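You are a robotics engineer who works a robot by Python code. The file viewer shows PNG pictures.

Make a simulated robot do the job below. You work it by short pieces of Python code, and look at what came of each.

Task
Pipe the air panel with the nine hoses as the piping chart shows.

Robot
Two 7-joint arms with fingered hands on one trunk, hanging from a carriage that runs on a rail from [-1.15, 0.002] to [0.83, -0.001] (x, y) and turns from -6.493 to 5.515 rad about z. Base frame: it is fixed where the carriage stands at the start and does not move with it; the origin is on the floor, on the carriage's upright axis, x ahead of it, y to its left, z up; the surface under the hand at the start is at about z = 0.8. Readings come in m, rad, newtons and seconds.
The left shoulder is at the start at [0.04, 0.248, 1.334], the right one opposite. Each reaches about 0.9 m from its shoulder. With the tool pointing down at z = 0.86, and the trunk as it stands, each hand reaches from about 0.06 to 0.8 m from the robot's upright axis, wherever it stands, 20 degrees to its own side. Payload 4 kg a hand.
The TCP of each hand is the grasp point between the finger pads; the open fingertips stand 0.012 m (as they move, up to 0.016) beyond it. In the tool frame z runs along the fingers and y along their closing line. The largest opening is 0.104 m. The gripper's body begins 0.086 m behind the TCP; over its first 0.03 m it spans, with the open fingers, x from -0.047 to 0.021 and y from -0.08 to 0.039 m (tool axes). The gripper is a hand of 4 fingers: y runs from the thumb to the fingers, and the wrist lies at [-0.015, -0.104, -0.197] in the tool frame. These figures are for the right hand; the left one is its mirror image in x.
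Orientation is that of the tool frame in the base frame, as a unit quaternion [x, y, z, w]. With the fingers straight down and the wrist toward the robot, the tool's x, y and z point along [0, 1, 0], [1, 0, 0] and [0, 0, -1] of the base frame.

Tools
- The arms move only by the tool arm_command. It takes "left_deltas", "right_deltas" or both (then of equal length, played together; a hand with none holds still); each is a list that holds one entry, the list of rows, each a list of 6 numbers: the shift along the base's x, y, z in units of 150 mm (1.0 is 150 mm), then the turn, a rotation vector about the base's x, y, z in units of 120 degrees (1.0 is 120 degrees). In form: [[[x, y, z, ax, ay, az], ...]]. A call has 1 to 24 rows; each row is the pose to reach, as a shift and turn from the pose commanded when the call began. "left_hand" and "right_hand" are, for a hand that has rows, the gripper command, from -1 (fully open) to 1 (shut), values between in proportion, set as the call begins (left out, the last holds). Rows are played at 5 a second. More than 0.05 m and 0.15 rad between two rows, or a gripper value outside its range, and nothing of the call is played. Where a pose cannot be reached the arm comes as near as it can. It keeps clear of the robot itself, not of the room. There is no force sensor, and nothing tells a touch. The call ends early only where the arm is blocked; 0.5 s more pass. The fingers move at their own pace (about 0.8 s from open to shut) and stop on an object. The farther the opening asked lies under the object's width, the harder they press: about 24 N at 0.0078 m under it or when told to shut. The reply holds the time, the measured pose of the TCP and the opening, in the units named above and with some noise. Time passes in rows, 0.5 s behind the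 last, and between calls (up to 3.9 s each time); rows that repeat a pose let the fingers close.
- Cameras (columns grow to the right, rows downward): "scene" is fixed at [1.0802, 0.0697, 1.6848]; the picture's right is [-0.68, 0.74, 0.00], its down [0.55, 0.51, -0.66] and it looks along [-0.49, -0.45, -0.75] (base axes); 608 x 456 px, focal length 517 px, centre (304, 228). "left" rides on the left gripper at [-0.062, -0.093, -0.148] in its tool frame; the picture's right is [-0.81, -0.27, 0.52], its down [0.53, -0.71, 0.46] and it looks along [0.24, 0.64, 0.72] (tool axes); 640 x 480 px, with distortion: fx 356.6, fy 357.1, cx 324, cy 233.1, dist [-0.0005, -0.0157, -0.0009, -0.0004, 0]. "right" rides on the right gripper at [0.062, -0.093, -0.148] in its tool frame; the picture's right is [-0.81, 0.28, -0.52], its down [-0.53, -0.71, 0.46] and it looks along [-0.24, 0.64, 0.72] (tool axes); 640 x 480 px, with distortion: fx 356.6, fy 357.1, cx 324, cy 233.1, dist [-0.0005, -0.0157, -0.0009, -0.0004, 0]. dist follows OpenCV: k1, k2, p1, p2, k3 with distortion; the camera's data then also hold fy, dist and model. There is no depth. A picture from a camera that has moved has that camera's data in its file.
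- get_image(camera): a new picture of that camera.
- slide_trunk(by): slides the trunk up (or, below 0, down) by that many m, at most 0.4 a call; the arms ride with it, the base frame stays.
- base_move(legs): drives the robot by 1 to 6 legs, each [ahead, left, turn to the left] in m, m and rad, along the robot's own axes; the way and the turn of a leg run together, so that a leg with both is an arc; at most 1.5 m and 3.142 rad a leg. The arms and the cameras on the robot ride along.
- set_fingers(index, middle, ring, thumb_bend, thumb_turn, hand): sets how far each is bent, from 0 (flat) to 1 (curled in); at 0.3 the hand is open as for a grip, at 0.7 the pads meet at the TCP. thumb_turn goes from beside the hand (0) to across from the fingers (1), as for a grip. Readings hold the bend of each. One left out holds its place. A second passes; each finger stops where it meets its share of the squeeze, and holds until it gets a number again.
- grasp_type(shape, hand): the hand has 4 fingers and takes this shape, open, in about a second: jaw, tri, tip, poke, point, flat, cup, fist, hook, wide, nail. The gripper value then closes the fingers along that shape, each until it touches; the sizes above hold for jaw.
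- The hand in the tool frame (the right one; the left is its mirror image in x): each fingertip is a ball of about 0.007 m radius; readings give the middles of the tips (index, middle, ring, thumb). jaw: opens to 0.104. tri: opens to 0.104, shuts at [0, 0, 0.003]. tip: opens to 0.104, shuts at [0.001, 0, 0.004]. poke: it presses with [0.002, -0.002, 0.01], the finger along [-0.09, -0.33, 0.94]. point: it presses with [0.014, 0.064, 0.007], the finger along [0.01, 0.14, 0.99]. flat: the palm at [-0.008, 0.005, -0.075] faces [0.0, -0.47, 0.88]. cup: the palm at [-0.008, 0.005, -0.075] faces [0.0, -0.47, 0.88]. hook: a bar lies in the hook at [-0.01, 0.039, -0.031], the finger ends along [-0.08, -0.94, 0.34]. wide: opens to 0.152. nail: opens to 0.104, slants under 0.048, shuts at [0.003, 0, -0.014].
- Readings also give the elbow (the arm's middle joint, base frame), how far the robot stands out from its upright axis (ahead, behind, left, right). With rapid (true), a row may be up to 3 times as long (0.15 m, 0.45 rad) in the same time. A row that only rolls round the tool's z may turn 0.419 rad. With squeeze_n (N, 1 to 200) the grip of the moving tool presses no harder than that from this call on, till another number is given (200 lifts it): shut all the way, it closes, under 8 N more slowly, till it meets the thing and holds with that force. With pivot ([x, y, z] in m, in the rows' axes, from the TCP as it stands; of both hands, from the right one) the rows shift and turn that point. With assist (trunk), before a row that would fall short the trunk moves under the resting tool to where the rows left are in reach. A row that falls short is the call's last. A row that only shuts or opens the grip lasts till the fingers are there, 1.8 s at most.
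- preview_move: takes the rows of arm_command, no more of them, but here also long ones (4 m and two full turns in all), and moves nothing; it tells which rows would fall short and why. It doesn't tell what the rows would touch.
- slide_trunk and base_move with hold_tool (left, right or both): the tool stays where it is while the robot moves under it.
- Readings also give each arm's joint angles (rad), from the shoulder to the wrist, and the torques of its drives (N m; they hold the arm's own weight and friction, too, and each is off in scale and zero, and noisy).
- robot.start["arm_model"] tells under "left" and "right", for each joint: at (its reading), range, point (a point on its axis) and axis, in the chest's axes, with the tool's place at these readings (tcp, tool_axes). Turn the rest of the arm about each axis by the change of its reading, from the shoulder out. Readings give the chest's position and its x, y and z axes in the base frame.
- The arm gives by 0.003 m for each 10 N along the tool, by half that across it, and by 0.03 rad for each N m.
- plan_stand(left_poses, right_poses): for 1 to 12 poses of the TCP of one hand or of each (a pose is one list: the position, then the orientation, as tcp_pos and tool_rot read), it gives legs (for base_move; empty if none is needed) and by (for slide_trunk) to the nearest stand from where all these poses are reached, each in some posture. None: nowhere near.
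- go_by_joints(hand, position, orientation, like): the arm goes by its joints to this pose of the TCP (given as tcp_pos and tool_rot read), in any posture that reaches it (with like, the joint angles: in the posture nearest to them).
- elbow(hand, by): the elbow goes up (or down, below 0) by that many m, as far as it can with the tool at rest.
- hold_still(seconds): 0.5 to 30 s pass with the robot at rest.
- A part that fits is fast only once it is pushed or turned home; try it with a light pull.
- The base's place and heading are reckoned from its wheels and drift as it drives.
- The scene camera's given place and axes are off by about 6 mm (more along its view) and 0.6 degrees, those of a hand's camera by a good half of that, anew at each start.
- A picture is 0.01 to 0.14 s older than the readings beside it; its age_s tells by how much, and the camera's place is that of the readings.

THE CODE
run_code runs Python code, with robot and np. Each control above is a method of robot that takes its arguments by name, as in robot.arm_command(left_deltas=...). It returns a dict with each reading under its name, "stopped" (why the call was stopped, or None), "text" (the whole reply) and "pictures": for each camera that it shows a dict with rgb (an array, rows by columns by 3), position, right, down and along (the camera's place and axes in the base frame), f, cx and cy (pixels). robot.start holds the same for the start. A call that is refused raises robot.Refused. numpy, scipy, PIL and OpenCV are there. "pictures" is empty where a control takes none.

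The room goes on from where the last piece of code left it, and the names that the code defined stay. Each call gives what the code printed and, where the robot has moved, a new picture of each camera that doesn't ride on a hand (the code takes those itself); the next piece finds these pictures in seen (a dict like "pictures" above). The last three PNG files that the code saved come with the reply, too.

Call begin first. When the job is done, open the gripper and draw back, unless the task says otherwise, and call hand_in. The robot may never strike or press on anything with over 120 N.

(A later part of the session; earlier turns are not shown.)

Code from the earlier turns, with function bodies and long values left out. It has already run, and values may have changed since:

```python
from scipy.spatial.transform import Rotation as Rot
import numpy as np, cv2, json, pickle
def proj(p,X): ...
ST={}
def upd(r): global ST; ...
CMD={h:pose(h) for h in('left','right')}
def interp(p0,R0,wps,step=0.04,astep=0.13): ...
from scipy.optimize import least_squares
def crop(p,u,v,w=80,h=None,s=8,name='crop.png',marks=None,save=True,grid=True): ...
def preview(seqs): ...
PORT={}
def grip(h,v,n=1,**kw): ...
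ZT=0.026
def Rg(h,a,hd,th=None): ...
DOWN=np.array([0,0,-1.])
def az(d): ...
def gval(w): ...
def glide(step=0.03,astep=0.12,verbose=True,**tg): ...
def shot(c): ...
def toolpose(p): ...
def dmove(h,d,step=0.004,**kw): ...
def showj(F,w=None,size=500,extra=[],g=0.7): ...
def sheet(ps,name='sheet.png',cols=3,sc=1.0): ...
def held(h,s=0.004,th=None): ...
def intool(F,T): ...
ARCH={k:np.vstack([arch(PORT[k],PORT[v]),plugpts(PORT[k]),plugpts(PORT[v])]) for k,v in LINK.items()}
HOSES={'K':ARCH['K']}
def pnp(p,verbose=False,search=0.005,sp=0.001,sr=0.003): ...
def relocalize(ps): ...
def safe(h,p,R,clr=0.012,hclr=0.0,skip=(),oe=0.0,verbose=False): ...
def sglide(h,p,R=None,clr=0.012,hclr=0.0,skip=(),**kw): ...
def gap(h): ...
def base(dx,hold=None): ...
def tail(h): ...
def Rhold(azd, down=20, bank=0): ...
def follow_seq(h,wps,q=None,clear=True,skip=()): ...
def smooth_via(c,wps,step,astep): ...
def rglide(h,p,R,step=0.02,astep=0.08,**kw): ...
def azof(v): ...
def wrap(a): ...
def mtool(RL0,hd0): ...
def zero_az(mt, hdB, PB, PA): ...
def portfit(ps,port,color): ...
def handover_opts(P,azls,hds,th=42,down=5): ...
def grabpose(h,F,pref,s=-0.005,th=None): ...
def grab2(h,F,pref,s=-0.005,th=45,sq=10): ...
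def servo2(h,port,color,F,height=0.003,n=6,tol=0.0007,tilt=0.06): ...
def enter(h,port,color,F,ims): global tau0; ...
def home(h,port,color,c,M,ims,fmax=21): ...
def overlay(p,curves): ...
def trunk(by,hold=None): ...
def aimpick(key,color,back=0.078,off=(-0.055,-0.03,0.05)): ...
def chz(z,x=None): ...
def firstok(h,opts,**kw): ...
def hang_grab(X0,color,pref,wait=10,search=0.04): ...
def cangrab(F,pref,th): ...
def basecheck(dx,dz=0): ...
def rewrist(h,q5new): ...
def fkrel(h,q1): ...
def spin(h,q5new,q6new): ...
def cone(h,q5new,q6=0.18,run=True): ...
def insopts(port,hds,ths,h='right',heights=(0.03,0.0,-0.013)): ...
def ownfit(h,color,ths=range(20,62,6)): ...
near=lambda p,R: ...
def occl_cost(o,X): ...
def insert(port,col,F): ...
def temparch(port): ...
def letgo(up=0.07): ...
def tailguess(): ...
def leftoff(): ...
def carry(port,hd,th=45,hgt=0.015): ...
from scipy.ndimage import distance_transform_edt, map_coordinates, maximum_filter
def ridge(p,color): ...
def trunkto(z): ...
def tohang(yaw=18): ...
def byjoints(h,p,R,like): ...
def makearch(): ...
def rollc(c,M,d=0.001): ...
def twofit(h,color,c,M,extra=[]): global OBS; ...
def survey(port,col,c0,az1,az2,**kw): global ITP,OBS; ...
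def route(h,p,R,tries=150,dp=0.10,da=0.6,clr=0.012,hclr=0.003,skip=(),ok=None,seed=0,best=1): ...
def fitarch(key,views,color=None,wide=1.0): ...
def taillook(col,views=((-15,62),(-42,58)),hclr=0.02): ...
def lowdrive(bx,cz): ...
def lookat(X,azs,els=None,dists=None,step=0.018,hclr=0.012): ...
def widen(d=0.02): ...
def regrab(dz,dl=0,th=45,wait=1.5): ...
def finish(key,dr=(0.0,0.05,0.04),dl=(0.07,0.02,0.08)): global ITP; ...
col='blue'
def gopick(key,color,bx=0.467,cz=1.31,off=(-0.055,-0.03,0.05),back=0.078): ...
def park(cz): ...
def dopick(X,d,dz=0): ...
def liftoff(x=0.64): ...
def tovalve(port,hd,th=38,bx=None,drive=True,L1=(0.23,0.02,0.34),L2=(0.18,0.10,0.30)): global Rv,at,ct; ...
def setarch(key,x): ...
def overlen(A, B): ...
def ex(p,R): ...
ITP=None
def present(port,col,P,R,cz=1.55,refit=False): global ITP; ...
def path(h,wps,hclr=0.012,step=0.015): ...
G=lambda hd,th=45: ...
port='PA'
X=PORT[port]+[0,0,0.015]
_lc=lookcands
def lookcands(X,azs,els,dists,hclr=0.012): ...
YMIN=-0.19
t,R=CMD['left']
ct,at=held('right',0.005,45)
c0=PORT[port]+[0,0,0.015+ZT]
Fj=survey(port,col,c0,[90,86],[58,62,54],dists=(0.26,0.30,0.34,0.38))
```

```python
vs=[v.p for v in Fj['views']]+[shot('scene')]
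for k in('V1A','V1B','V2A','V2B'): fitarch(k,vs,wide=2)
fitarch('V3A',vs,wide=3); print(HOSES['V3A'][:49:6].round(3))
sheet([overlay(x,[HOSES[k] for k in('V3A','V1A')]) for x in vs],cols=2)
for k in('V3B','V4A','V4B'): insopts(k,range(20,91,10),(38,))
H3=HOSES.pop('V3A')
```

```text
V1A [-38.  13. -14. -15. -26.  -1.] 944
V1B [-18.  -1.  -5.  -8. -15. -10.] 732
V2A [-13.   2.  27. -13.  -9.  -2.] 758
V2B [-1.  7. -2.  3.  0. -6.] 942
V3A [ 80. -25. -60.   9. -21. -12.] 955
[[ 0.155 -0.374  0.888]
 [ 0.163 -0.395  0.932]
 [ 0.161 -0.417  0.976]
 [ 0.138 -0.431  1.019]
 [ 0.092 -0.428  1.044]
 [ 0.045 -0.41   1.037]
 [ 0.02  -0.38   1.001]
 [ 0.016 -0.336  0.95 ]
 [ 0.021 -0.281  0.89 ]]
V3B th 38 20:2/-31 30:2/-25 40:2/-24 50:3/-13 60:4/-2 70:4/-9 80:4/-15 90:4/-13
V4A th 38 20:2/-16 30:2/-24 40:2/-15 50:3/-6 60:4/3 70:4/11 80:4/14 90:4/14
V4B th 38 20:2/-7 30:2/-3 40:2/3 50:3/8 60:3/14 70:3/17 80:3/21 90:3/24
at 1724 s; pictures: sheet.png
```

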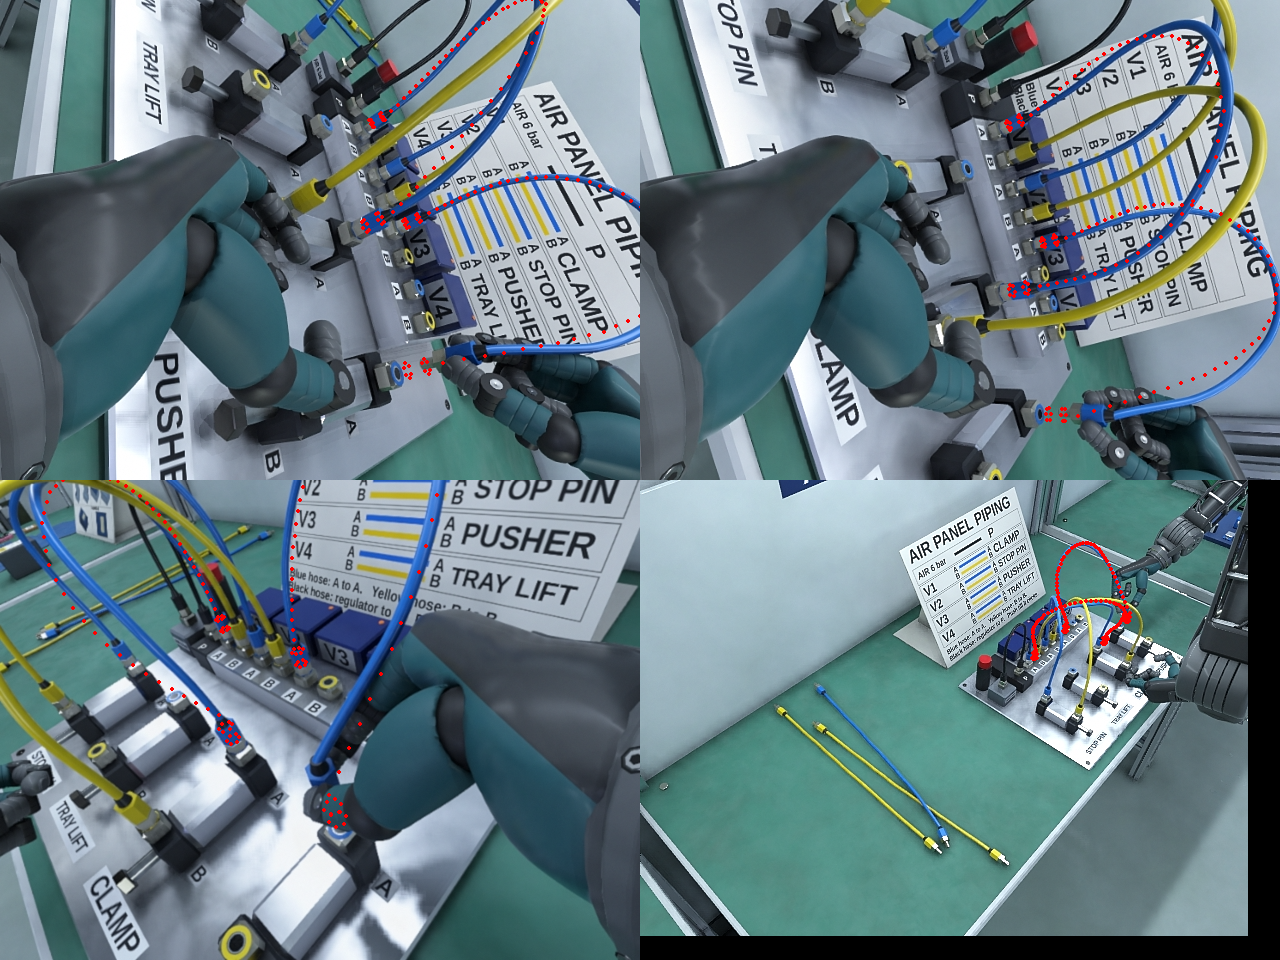

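```python
dmove('right',[0,0,0.01]); cc=Fj['c']+[0,0,0.01]; t0,R0=CMD['right']
def turned(deg): Rz=Rot.from_euler('z',deg,degrees=True); return cc+Rz.apply(t0-cc),Rz*R0
s0=shot('scene'); ims=[crop(s0,455,110,160,140,4,save=False)]
for d in (22,44):
    print(safe('right',*turned(d))); sglide('right',*turned(d),step=0.012,astep=0.06); upd(robot.hold_still(seconds=1)); vs=[shot('left'),shot('right'),shot('scene')]
    fitarch('V3A',vs,wide=3); ims.append(crop(vs[2],455,110,160,140,4,save=False)); print(HOSES.pop('V3A')[24].round(3),gap('right'),ST['right_joint angles'])
sheet(ims+vs)
```

```text
(np.True_, array([0.048, 0.088, 0.159]))
V3A [ 51.   5. -46.  -5. -12.   1.] 836
[ 0.098 -0.396  1.053] 23.3 [1.033, 0.646, -2.238, 1.513, 0.286, 0.372, 1.482]
(np.True_, array([0.048, 0.083, 0.154]))
V3A [ 58.  -8. -32.  -5.   1.  18.] 854
[ 0.082 -0.394  1.066] 23.3 [1.126, 0.45, -2.327, 1.318, -0.072, 0.654, 1.744]
at 1732 s; pictures: scene, sheet.png
```

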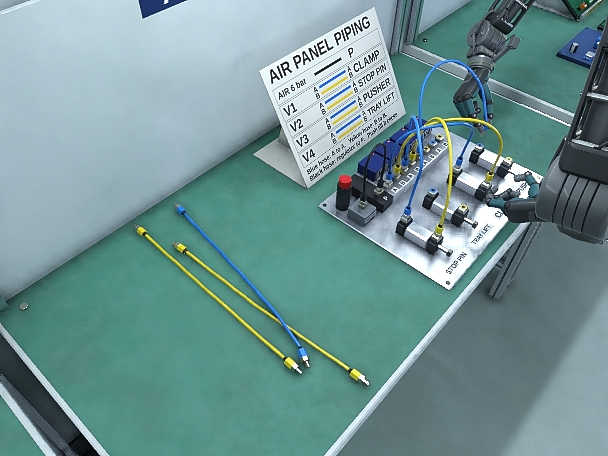

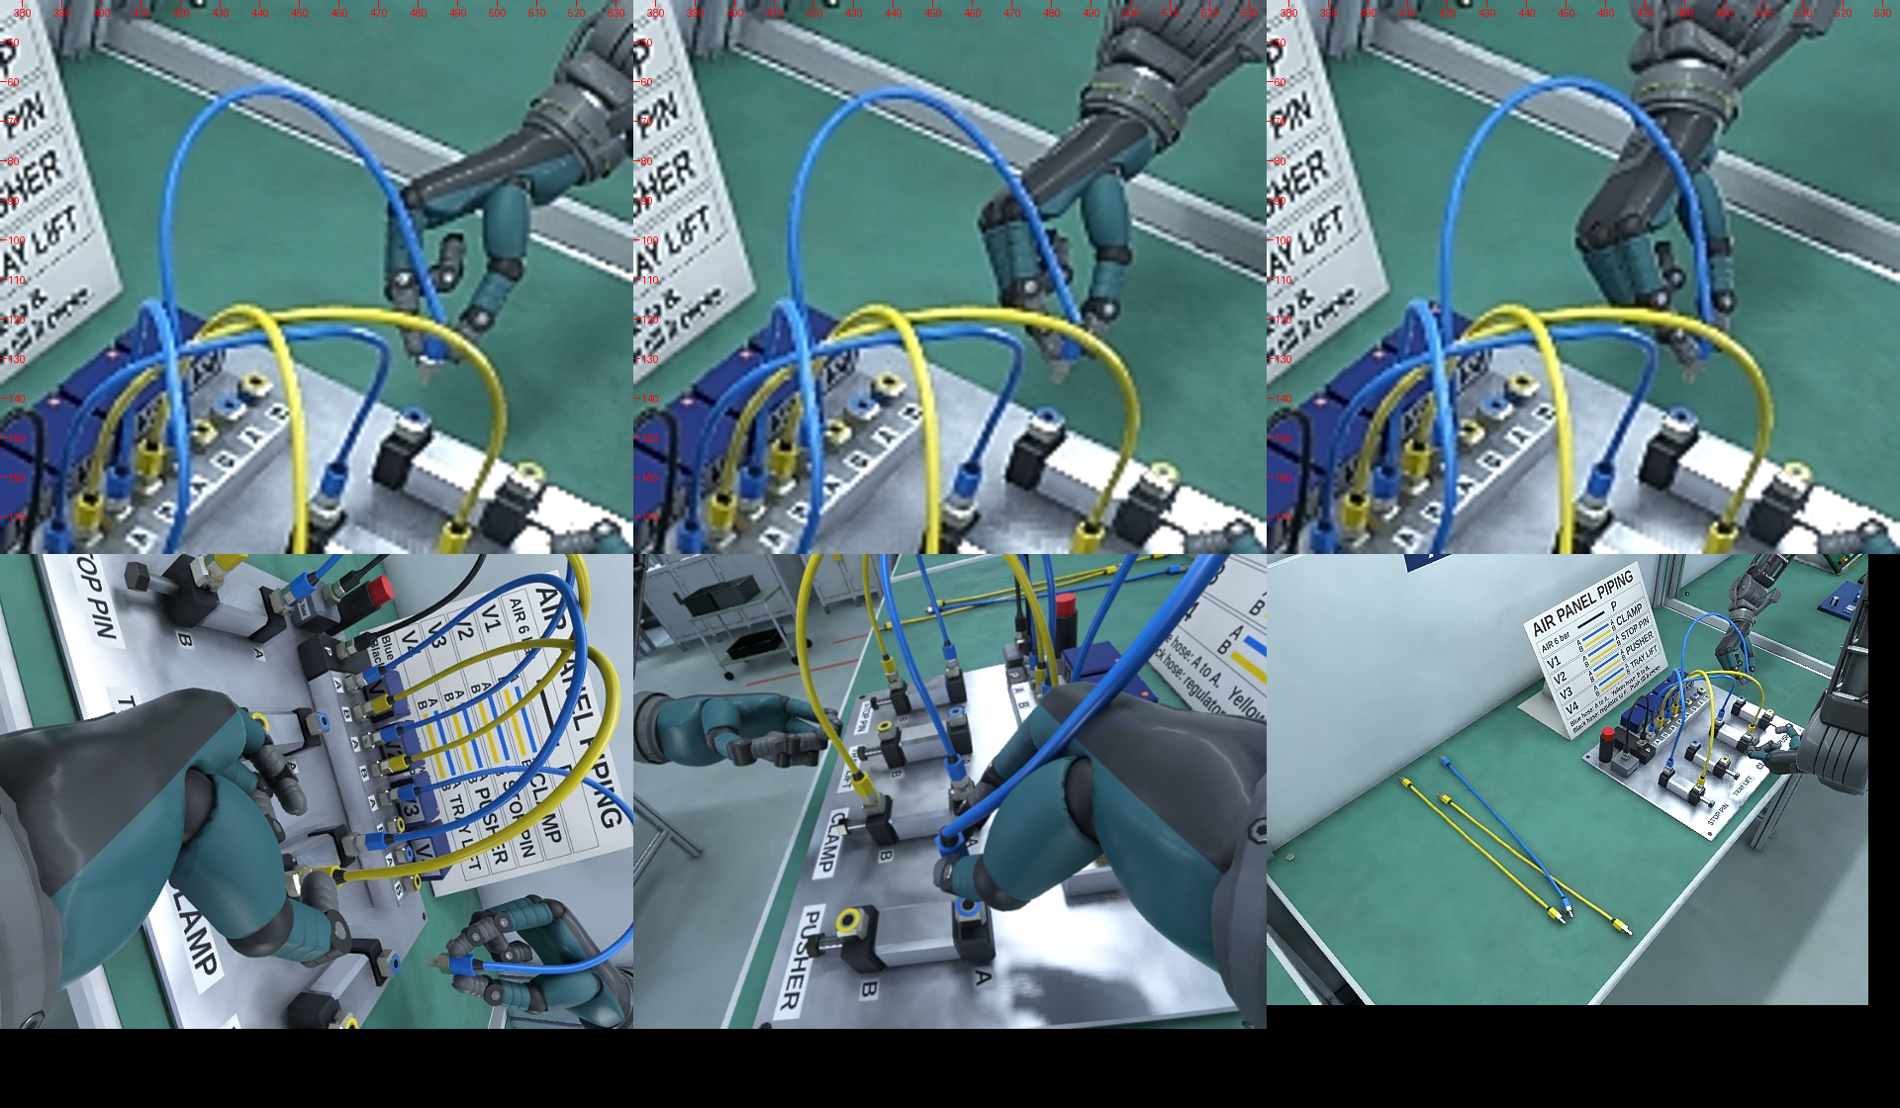

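```python
sglide('right',*turned(8),step=0.012,astep=0.06); upd(robot.hold_still(seconds=0.6))
T=toolpose(pnp(shot('right'))); F=twofit('right',col,T[0]+T[1].apply(ITP[0]),T[1].as_matrix()@ITP[1]); it=intool(F,F['T'])
print(((F['tip']-PORT[port])*1000).round(1),F['a'].round(3),F['each'],(it[0]*1000).round(1),it[1][:,2].round(2),ITP[0]*1000,ITP[1][:,2],gap('right'))
sheet(showj(F,w=80,size=560)+[crop(shot('scene'),455,110,160,140,4,save=False)])
```

```text
[ 2.  -0.4 27.1] [ 0.028  0.032 -0.999] [np.float64(0.153), np.float64(0.19)] [-0.5 -1.8  5. ] [-0.68 -0.01  0.74] [-0.8076 -1.8157  5.0579] [-0.6833 -0.0234  0.7297] 23.3
at 1736 s; pictures: scene, sheet.png
```

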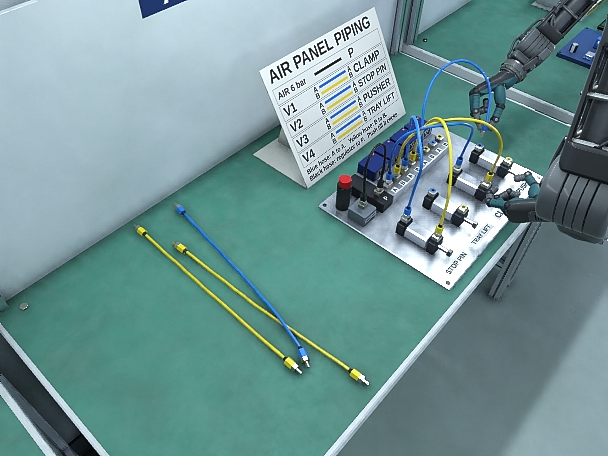

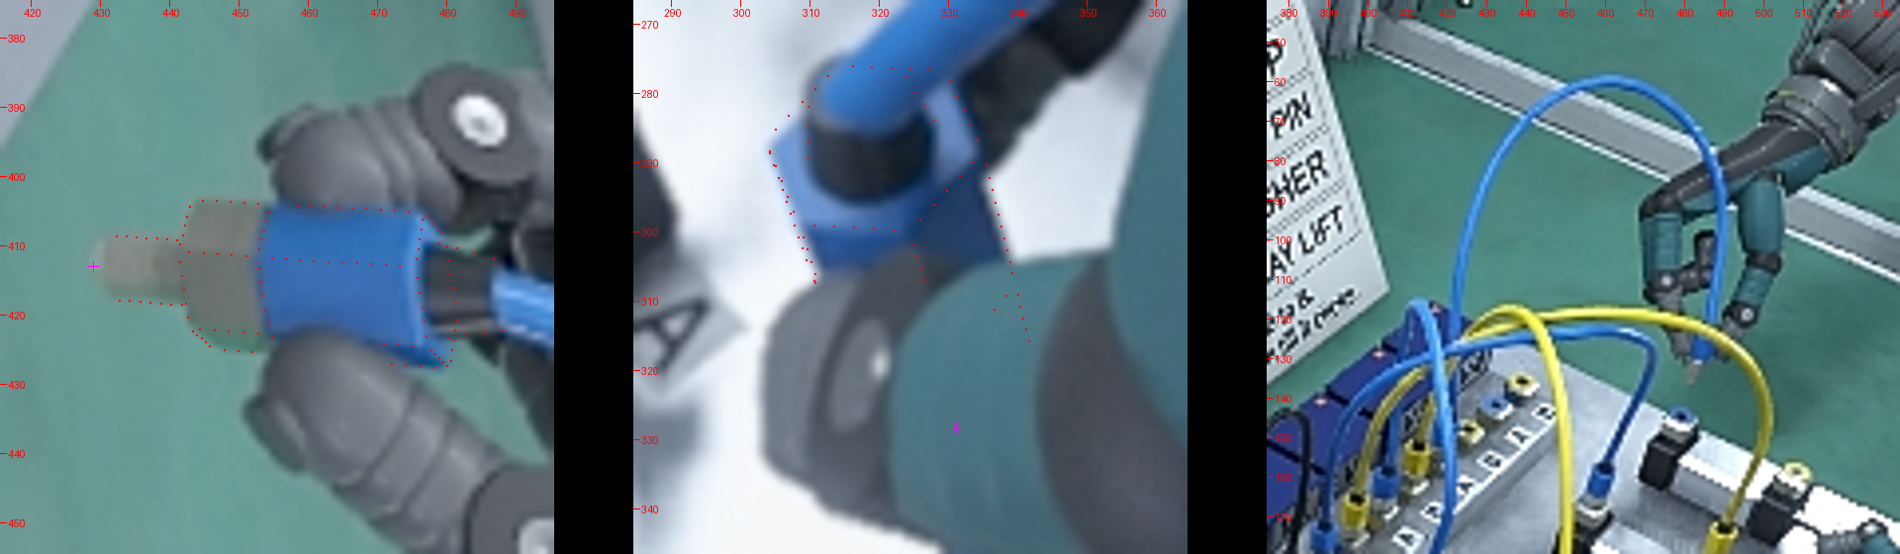

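```python
c,M,ok=insert(port,col,F)
```

```text
aligned [ 0.4 -0.4  6.5] [ 0.006 -0.002 -1.   ]
servo [0.3 1.2 2.3] [ 0.012  0.002 -1.   ] [0.156 0.19 ] in tool [-0.4 -1.7  5.1] [-0.67 -0.    0.74] 23.3
servo [-1.   0.3  2.4] [-0.039  0.014 -0.999] [0.127 0.181] in tool [-0.1 -1.1  5.1] [-0.69 -0.04  0.72] 23.3
servo [-0.2 -0.3  3.1] [ 0.001  0.002 -1.   ] [0.149 0.191] in tool [-0.4 -1.7  5. ] [-0.68 -0.01  0.74] 23.3
nom 2.0 depth 2.1 lat 0.6 a [ 0.03  0.02 -1.  ] F [ 0.9  0.2 -1.2] gap 23.3 sc 0.17
nom 4.0 depth 2.9 lat 0.1 a [ 0.02  0.04 -1.  ] F [0.2 0.6 0.5] gap 23.3 sc 0.16
nom 7.0 depth 4.3 lat 0.0 a [-0.    0.03 -1.  ] F [1.2 0.2 2.5] gap 23.3 sc 0.16
nom 10.0 depth 7.1 lat -0.0 a [ 0.03  0.02 -1.  ] F [0.5 0.6 3.5] gap 23.3 sc 0.17
home depth 8.6 a [ 0.01  0.04 -1.  ] F [0.  0.7 9. ] gap 22.4 sc 0.17
home depth 9.7 a [ 0.01  0.06 -1.  ] F [-0.6  1.2 13.2] gap 22.2 sc 0.17
home depth 10.2 a [ 0.    0.07 -1.  ] F [-0.7  0.9 16.3] gap 22.2 sc 0.17
home depth 12.5 a [-0.09  0.04 -0.99] F [-1.3  1.  15.7] gap 22.2 sc 0.13
pull [  3.1  -2.7 -10.6] depth 12.9
holds True
at 1746 s; pictures: scene, sheet.png
```

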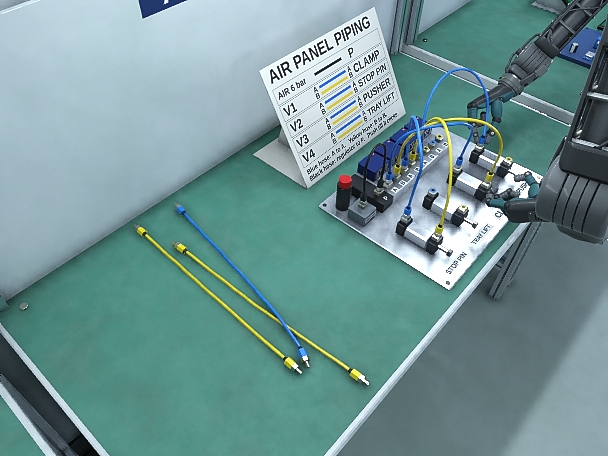

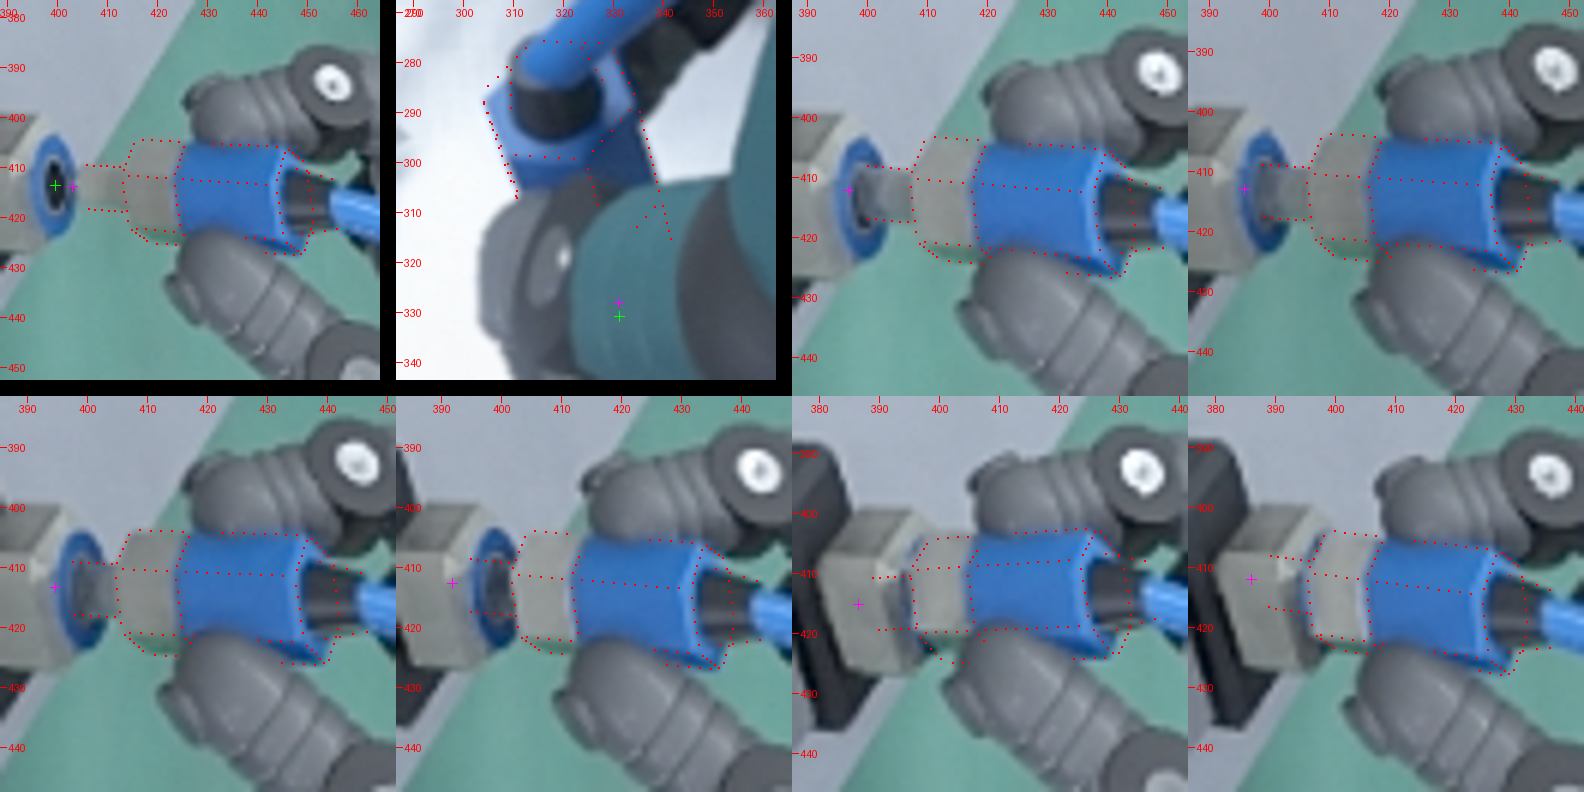

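```python
grip('right',gval(0.03),n=2); t,R=CMD['right']
glide(right=(t+0.07*az(205)+[0,0,0.03],R),step=0.012,verbose=False); ITP=None; grip('right',gval(0.032),squeeze_n=10)
v0=shot('right'); t,R=CMD['right']; glide(right=(t+[-0.05,0.03,0.06],R),step=0.015,verbose=False)
a0=shot('left'); t,R=CMD['left']; rglide('left',t+[0.0,0.06,0.06],R,hclr=0.01,dp=0.03,da=0.2)
vs=[v0,a0,shot('left'),shot('right'),shot('scene')]
fitarch('V3A',vs,wide=3); print(HOSES['V3A'][:49:6].round(3))
sheet([overlay(x,[HOSES['V3A']]) for x in vs])
for k in('V3B','V4A','V4B'): insopts(k,range(20,91,10),(38,))
```

```text
route left 0 [0.067 0.046 0.263 0.511] [-0.39  0.54 -1.47  1.59  1.56  1.5   0.82]
V3A [ -91.   24. -110.   12.   -4.  -17.] 1725
[[ 0.155 -0.374  0.888]
 [ 0.195 -0.38   0.93 ]
 [ 0.23  -0.377  0.978]
 [ 0.245 -0.355  1.029]
 [ 0.231 -0.317  1.061]
 [ 0.195 -0.279  1.055]
 [ 0.148 -0.262  1.015]
 [ 0.09  -0.266  0.957]
 [ 0.021 -0.281  0.89 ]]
V3B th 38 20:2/17 30:2/14 40:2/11 50:3/9 60:4/6 70:4/3 80:4/-1 90:4/-4
V4A th 38 20:2/47 30:2/44 40:2/41 50:3/39 60:4/34 70:4/30 80:4/26 90:4/24
V4B th 38 20:2/63 30:2/66 40:2/70 50:3/68 60:3/64 70:3/60 80:3/57 90:3/53
at 1754 s; pictures: scene, sheet.png
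```

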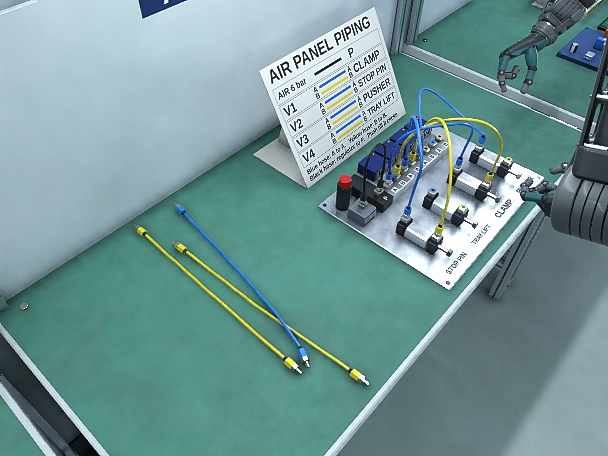

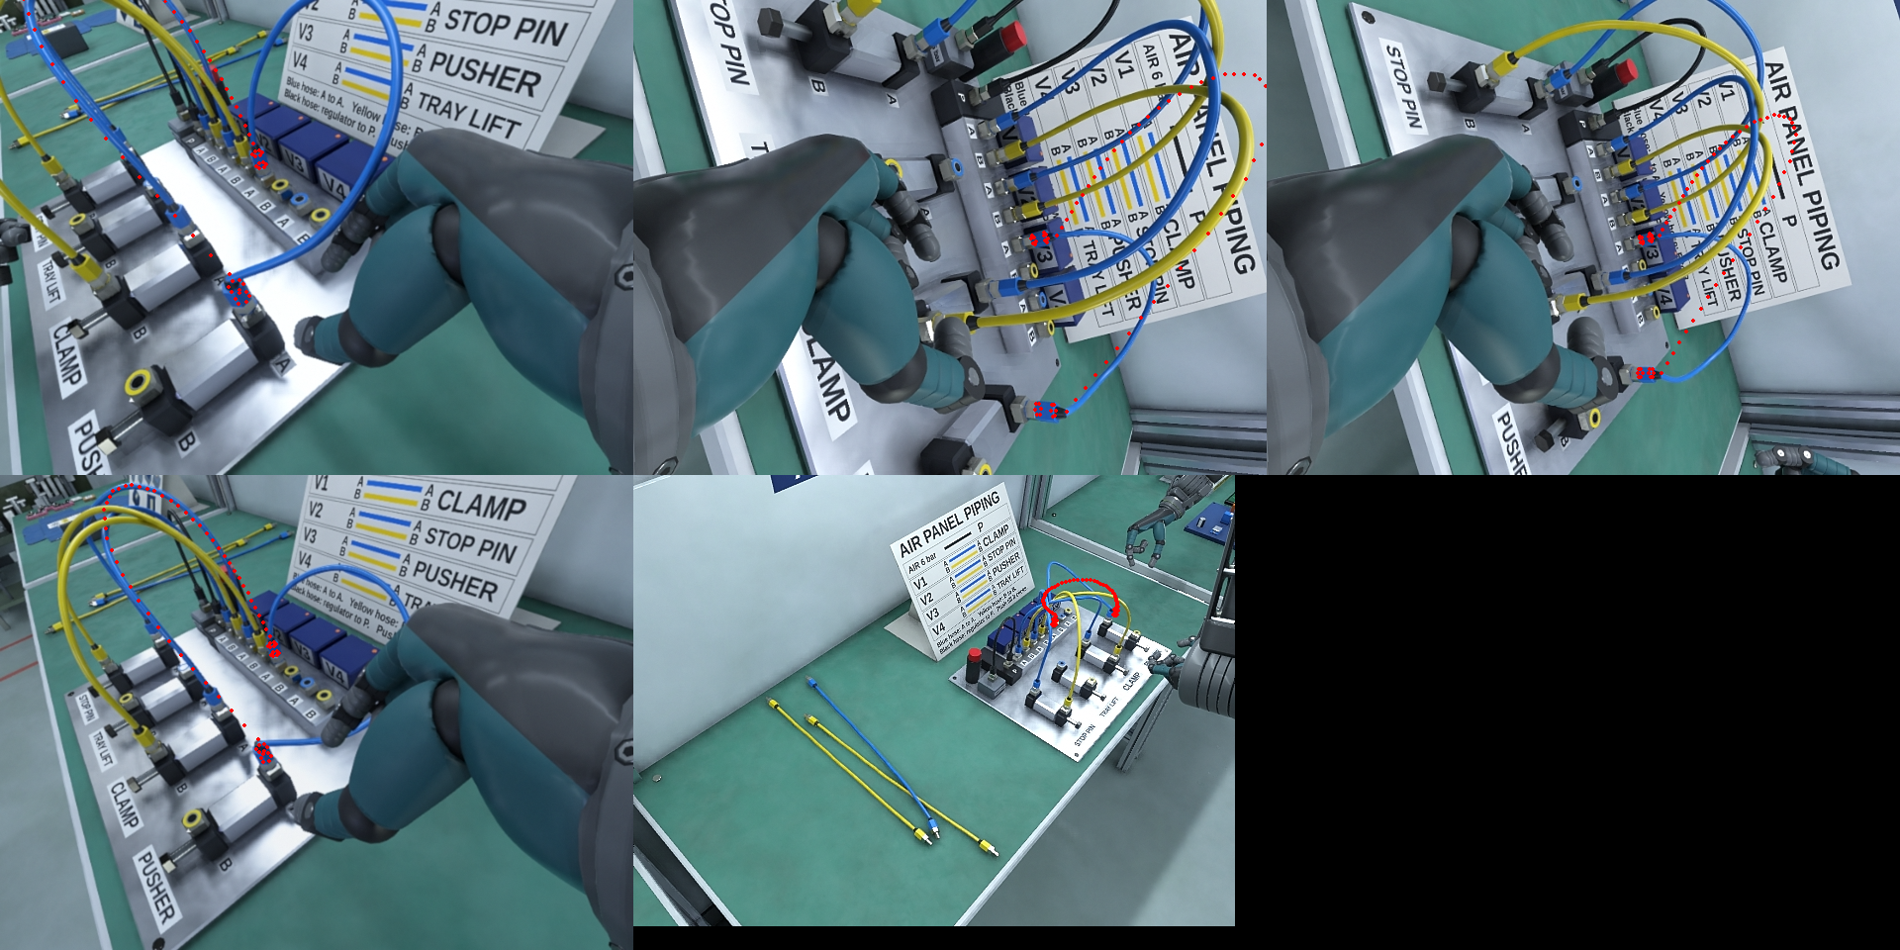

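```python
from scipy.interpolate import CubicSpline
def fitfree(key,views,init,color=None,nc=9,L=0.44,show=True):
    color=color or ('blue' if key.endswith('A') else 'yellow'); DT=[ridge(p,color) for p in views]; init=np.array(init,float)
    d=np.r_[0,np.cumsum(np.linalg.norm(np.diff(init,axis=0),axis=1))]; C0=CubicSpline(d/d[-1],init)(np.linspace(0,1,nc)); s=np.linspace(0,1,49); Bm=CubicSpline(np.linspace(0,1,nc),np.eye(nc))(s)
    def mk(x): C=C0.copy(); C[1:-1]+=x.reshape(-1,3)*1e-3; return Bm@C
    def rs(x,cap):
        Y=mk(x); out=[]
        for p,D in zip(views,DT):
            z=(Y-p['position'])@p['along']; uv=proj(p,Y); ins=(z>0.03)&(uv[:,0]>1)&(uv[:,0]<D.shape[1]-2)&(uv[:,1]>1)&(uv[:,1]<D.shape[0]-2)
            e=map_coordinates(D,[np.clip(uv[:,1],0,D.shape[0]-1),np.clip(uv[:,0],0,D.shape[1]-1)],order=1)*np.abs(z)/p['f']*1000
            out.append(np.where(ins,np.minimum(e,cap),3.0))
        seg=np.linalg.norm(np.diff(Y,axis=0),axis=1)
        return np.r_[np.concatenate(out),(seg-L/48)*1500,np.diff(Y,3,axis=0).ravel()*4000,x/25]
    x=np.zeros((nc-2)*3)
    for cap,fs in((40,10),(20,5),(10,2.5)): r=least_squares(rs,x,args=(cap,),loss='cauchy',f_scale=fs,x_scale=5); x=r.x
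    HOSES[key]=np.vstack([mk(x),ARCH[key][49:]]) if key in ARCH else mk(x); print(key,round(r.cost))
A_,B_=ARCH['V3A'][0],ARCH['V3A'][48]
fitfree('V3A',vs,[A_,[0.155,-0.40,0.94],[0.13,-0.45,0.98],[0.07,-0.48,0.99],[0.015,-0.43,0.96],[0.005,-0.35,0.92],B_])
print(HOSES['V3A'][:49:4].round(3)); sheet([overlay(x,[HOSES['V3A']]) for x in vs])
for k in('V3B','V4A','V4B'): insopts(k,range(0,91,10),(25,38))
```

```text
V3A 1095
[[ 0.155 -0.374  0.888]
 [ 0.163 -0.388  0.911]
 [ 0.156 -0.403  0.931]
 [ 0.137 -0.42   0.946]
 [ 0.113 -0.439  0.955]
 [ 0.084 -0.457  0.958]
 [ 0.057 -0.464  0.954]
 [ 0.037 -0.448  0.939]
 [ 0.022 -0.421  0.922]
 [ 0.012 -0.39   0.907]
 [ 0.006 -0.355  0.894]
 [ 0.008 -0.317  0.887]
 [ 0.021 -0.281  0.89 ]]
V3B th 25 0:3/13 10:3/8 20:3/3 30:3/-1 40:4/-8 50:5/-14 60:7/-12 70:9/-19 80:9/-14 90:9/-10
V3B th 38 0:2/9 10:2/9 20:2/4 30:2/1 40:2/-8 50:3/-15 60:4/-12 70:4/-19 80:4/-19 90:4/-18
V4A th 25 0:3/3 10:3/-2 20:3/-3 30:3/1 40:4/3 50:5/0 60:7/-5 70:9/-8 80:9/-11 90:9/-17
V4A th 38 0:2/-8 10:2/-11 20:2/-13 30:2/-11 40:2/-18 50:3/-17 60:4/-14 70:4/-14 80:4/-20 90:4/-16
V4B th 25 0:3/-8 10:3/-5 20:3/-7 30:3/-10 40:4/-12 50:5/-11 60:7/-5 70:9/-9 80:9/-7 90:9/-4
V4B th 38 0:2/-10 10:2/-8 20:2/-8 30:2/-9 40:2/-12 50:3/-7 60:3/-9 70:3/-14 80:3/-20 90:3/-14
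at 1754 s; pictures: sheet.png
```

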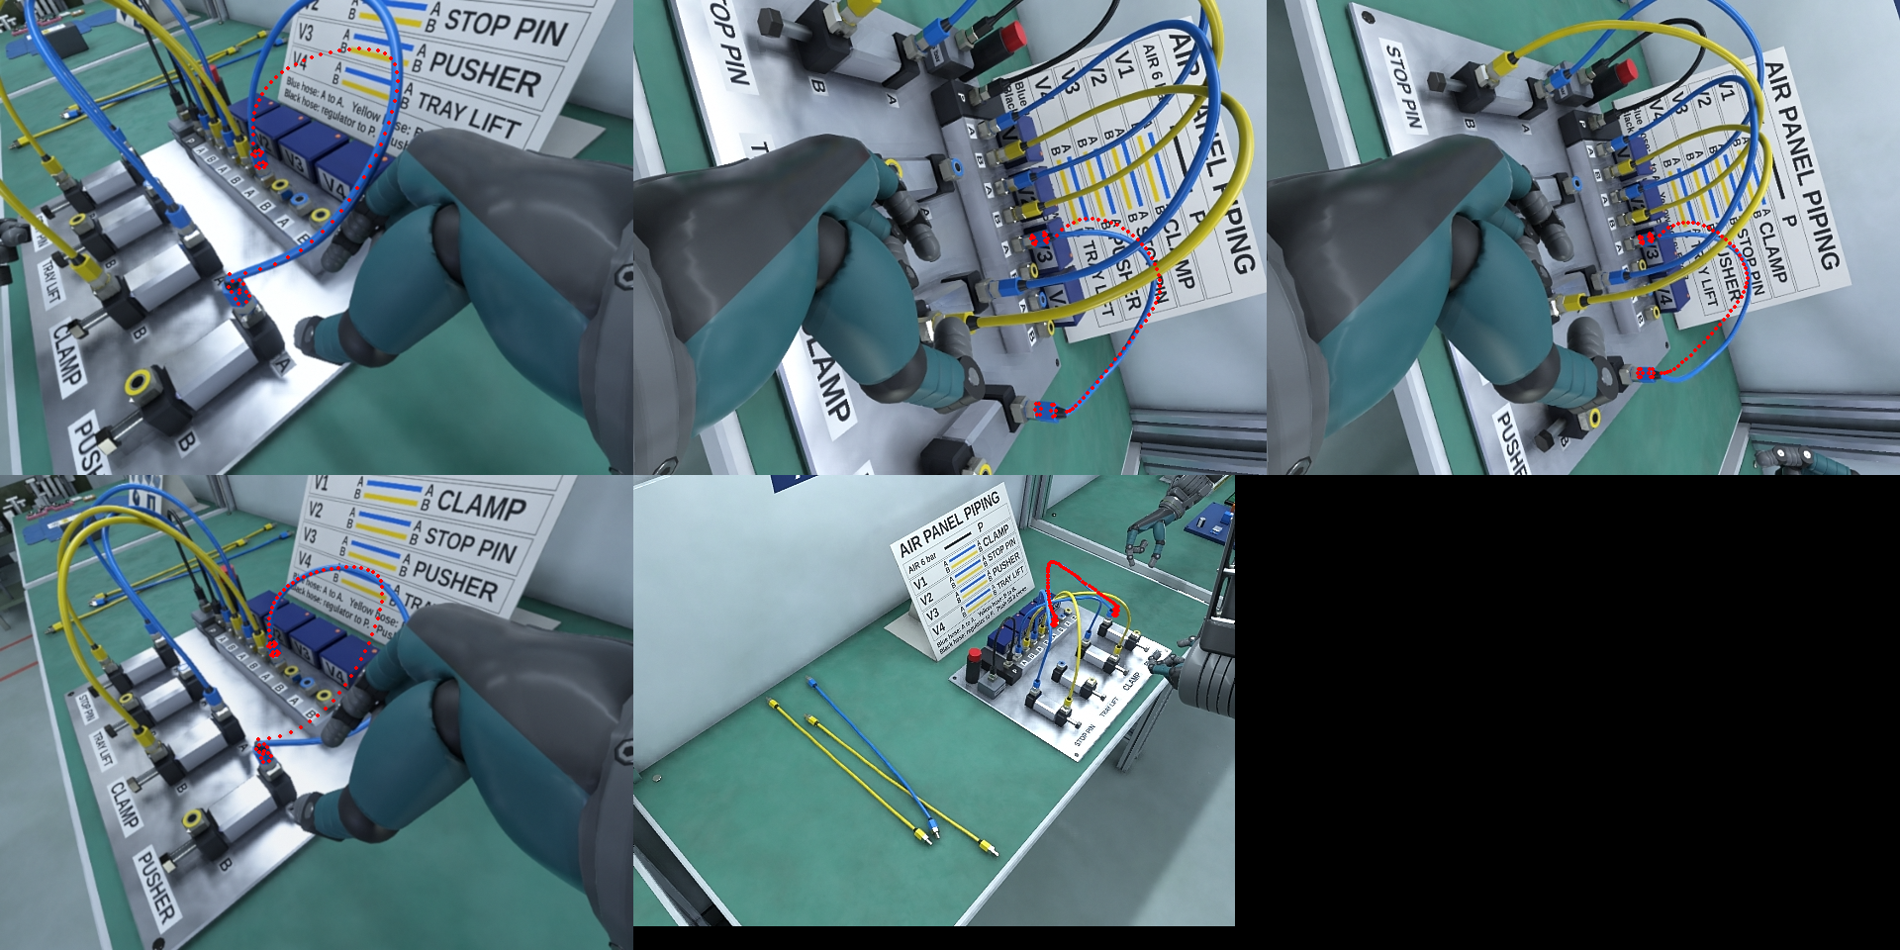

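```python
import inspect
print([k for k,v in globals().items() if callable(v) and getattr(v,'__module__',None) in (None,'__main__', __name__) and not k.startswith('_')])
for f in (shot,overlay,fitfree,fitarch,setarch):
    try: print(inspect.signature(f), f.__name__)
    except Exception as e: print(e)
from PIL import Image
for c in ('scene','left','right'):
    r=robot.get_image(camera=c)
    Image.fromarray(r['pictures'][c]['rgb']).save(f'/tmp/n_{c}.png')
```

```text
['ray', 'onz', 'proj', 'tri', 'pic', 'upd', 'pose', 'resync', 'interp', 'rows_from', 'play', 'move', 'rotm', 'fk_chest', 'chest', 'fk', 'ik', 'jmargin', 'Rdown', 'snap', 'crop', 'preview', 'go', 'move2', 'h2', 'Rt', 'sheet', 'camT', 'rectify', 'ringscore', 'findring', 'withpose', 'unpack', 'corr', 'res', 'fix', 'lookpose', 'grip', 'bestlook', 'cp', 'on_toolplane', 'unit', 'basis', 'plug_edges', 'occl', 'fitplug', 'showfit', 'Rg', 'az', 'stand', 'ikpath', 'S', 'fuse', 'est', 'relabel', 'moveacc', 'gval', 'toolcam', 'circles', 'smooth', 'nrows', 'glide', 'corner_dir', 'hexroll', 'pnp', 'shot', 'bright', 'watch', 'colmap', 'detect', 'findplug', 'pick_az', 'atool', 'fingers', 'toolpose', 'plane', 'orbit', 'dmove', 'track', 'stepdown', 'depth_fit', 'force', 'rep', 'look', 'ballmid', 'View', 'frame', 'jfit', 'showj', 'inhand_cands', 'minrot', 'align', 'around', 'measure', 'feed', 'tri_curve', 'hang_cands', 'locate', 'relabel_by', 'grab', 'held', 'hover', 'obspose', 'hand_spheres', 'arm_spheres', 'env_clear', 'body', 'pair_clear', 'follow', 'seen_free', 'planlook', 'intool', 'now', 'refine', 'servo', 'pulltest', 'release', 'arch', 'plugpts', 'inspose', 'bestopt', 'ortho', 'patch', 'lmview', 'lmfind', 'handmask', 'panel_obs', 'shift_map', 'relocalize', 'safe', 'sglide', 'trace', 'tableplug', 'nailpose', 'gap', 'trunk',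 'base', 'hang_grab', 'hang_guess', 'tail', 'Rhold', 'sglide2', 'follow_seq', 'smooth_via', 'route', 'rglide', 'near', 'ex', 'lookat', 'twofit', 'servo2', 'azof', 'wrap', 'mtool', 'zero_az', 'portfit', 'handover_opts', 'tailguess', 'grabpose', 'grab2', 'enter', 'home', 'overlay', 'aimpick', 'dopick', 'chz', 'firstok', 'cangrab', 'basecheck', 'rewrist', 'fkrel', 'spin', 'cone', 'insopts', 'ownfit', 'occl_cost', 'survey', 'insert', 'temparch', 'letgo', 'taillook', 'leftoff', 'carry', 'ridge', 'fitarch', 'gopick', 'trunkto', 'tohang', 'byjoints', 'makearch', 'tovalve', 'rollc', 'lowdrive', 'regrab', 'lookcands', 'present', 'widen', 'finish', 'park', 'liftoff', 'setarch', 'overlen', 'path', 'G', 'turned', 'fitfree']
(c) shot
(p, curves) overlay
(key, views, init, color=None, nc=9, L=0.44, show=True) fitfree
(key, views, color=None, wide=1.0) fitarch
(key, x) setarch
at 1754 s; pictures: n_scene.png, n_left.png, n_right.png
```

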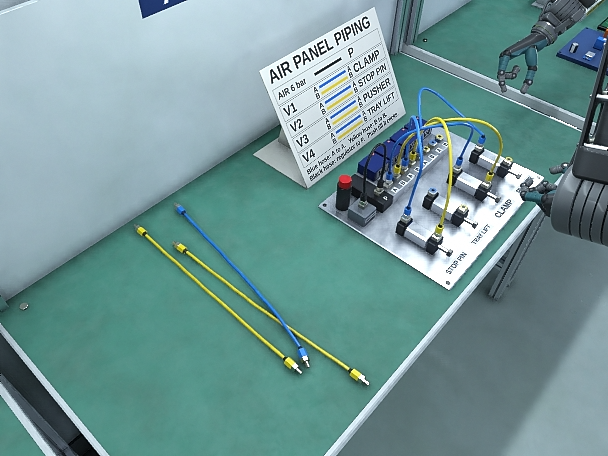

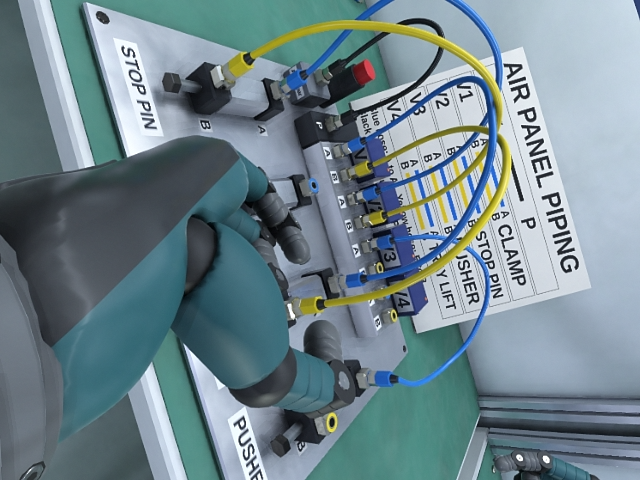

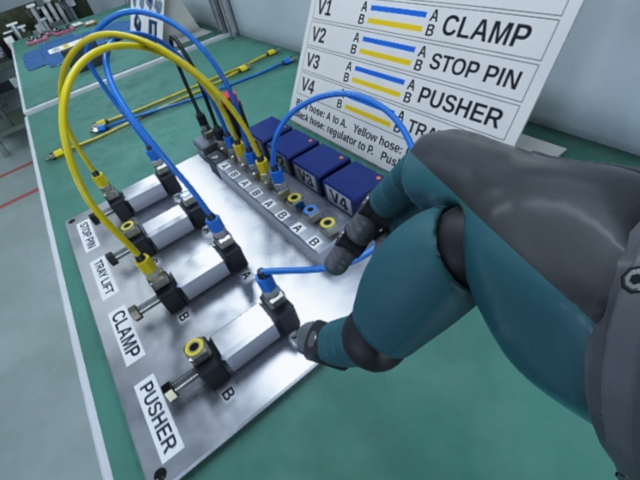

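```python
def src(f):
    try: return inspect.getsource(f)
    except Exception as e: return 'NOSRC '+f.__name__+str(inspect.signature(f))
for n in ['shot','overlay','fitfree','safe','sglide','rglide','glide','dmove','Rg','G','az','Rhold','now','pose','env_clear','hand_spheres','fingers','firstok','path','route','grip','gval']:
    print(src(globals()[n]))
```

```text
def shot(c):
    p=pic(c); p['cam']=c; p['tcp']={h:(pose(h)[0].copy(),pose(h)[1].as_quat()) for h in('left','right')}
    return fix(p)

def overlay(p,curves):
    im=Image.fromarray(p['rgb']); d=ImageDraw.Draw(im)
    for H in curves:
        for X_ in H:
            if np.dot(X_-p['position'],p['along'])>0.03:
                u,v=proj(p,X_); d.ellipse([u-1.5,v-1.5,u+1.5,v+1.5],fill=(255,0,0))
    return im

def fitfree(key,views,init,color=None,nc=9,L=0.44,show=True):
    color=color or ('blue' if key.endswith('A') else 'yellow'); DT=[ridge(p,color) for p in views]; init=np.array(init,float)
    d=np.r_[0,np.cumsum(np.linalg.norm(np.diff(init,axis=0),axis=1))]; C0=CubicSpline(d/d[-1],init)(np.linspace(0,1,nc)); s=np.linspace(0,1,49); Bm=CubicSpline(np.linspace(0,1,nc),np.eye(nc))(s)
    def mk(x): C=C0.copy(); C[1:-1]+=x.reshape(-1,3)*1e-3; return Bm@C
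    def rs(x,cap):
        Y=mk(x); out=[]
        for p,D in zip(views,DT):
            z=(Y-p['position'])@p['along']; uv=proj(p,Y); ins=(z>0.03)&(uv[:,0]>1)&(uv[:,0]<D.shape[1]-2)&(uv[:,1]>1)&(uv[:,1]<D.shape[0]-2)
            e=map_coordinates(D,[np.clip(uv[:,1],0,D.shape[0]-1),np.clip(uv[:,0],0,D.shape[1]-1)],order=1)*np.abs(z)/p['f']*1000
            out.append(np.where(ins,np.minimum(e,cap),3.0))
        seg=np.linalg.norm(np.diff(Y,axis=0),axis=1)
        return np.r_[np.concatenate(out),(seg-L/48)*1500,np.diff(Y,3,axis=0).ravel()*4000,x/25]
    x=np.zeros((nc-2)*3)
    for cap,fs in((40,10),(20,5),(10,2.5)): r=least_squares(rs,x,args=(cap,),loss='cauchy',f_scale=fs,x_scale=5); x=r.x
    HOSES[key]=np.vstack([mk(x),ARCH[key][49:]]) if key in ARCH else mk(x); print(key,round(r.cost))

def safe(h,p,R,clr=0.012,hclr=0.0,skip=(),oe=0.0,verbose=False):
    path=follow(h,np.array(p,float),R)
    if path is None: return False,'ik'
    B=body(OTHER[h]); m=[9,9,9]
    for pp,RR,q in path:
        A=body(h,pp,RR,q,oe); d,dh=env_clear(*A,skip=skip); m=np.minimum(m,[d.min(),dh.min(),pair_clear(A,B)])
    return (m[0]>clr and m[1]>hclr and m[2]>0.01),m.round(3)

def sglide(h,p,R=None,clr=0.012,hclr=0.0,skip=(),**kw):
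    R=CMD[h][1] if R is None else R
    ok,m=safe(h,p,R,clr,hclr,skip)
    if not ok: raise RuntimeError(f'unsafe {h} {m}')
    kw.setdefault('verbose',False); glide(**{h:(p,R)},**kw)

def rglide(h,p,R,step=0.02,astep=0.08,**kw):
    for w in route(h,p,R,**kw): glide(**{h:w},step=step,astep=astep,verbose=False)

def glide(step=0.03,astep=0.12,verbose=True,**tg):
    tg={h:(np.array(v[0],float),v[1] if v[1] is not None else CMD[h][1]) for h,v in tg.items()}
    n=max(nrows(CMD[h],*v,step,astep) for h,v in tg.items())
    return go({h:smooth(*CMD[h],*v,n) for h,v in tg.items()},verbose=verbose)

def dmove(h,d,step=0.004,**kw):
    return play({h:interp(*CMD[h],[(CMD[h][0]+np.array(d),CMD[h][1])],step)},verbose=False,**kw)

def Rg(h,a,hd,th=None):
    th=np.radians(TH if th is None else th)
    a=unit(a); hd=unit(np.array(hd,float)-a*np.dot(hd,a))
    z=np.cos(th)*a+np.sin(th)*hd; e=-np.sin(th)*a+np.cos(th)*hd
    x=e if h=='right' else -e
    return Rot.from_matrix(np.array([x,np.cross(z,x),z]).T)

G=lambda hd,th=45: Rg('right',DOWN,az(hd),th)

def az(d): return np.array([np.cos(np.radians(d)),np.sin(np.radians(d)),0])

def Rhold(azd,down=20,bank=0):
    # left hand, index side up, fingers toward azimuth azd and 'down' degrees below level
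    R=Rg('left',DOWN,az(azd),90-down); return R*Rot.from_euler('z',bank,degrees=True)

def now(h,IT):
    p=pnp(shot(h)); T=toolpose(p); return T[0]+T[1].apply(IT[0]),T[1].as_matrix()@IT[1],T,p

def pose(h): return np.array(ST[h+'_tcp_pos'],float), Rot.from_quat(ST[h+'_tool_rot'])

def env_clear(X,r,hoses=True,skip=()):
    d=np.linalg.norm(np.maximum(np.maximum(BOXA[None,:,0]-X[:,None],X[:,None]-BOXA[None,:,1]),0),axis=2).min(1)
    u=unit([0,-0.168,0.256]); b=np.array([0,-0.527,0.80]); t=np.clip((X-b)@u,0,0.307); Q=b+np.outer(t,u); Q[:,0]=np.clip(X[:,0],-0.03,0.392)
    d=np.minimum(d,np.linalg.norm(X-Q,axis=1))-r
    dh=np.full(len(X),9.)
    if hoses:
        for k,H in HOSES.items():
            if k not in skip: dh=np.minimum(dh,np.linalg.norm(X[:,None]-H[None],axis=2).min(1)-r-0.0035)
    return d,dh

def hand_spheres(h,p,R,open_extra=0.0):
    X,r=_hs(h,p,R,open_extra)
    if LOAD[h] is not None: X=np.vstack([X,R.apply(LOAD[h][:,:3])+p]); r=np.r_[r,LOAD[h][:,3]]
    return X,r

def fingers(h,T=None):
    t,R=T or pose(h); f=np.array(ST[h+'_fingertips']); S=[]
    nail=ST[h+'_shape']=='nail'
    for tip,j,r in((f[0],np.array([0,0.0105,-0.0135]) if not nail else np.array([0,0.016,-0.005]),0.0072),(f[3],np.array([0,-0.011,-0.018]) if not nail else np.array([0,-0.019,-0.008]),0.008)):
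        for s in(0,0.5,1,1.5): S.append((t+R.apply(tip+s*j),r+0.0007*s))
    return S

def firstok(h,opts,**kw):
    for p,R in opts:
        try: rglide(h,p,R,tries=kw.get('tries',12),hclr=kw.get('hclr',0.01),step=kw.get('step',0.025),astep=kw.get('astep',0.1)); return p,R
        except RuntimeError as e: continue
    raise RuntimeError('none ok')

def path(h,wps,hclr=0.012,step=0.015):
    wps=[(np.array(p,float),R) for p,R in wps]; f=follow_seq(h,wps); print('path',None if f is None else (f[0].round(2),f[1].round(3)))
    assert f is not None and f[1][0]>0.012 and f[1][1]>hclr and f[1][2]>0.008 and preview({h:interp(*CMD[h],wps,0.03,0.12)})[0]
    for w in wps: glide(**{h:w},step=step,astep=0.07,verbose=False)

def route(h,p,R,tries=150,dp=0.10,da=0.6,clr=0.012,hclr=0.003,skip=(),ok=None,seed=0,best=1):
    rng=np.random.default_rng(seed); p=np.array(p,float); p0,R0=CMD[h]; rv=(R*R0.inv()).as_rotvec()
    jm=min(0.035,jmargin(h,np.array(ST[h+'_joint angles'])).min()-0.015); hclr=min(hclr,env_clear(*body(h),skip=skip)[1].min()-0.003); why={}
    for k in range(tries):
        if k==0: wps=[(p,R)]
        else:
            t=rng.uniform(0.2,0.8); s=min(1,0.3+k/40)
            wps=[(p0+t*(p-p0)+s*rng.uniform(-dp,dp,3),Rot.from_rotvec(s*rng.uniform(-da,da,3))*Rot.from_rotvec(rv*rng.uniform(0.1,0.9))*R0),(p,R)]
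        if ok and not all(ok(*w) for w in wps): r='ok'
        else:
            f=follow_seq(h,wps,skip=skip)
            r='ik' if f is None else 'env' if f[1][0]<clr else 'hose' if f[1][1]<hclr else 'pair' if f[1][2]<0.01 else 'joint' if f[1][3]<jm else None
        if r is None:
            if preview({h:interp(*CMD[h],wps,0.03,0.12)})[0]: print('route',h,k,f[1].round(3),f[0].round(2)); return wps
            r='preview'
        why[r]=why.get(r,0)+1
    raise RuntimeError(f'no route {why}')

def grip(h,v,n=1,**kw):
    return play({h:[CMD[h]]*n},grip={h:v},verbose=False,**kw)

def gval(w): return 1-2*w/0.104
at 1754 s; pictures: none, as the robot has not moved
```

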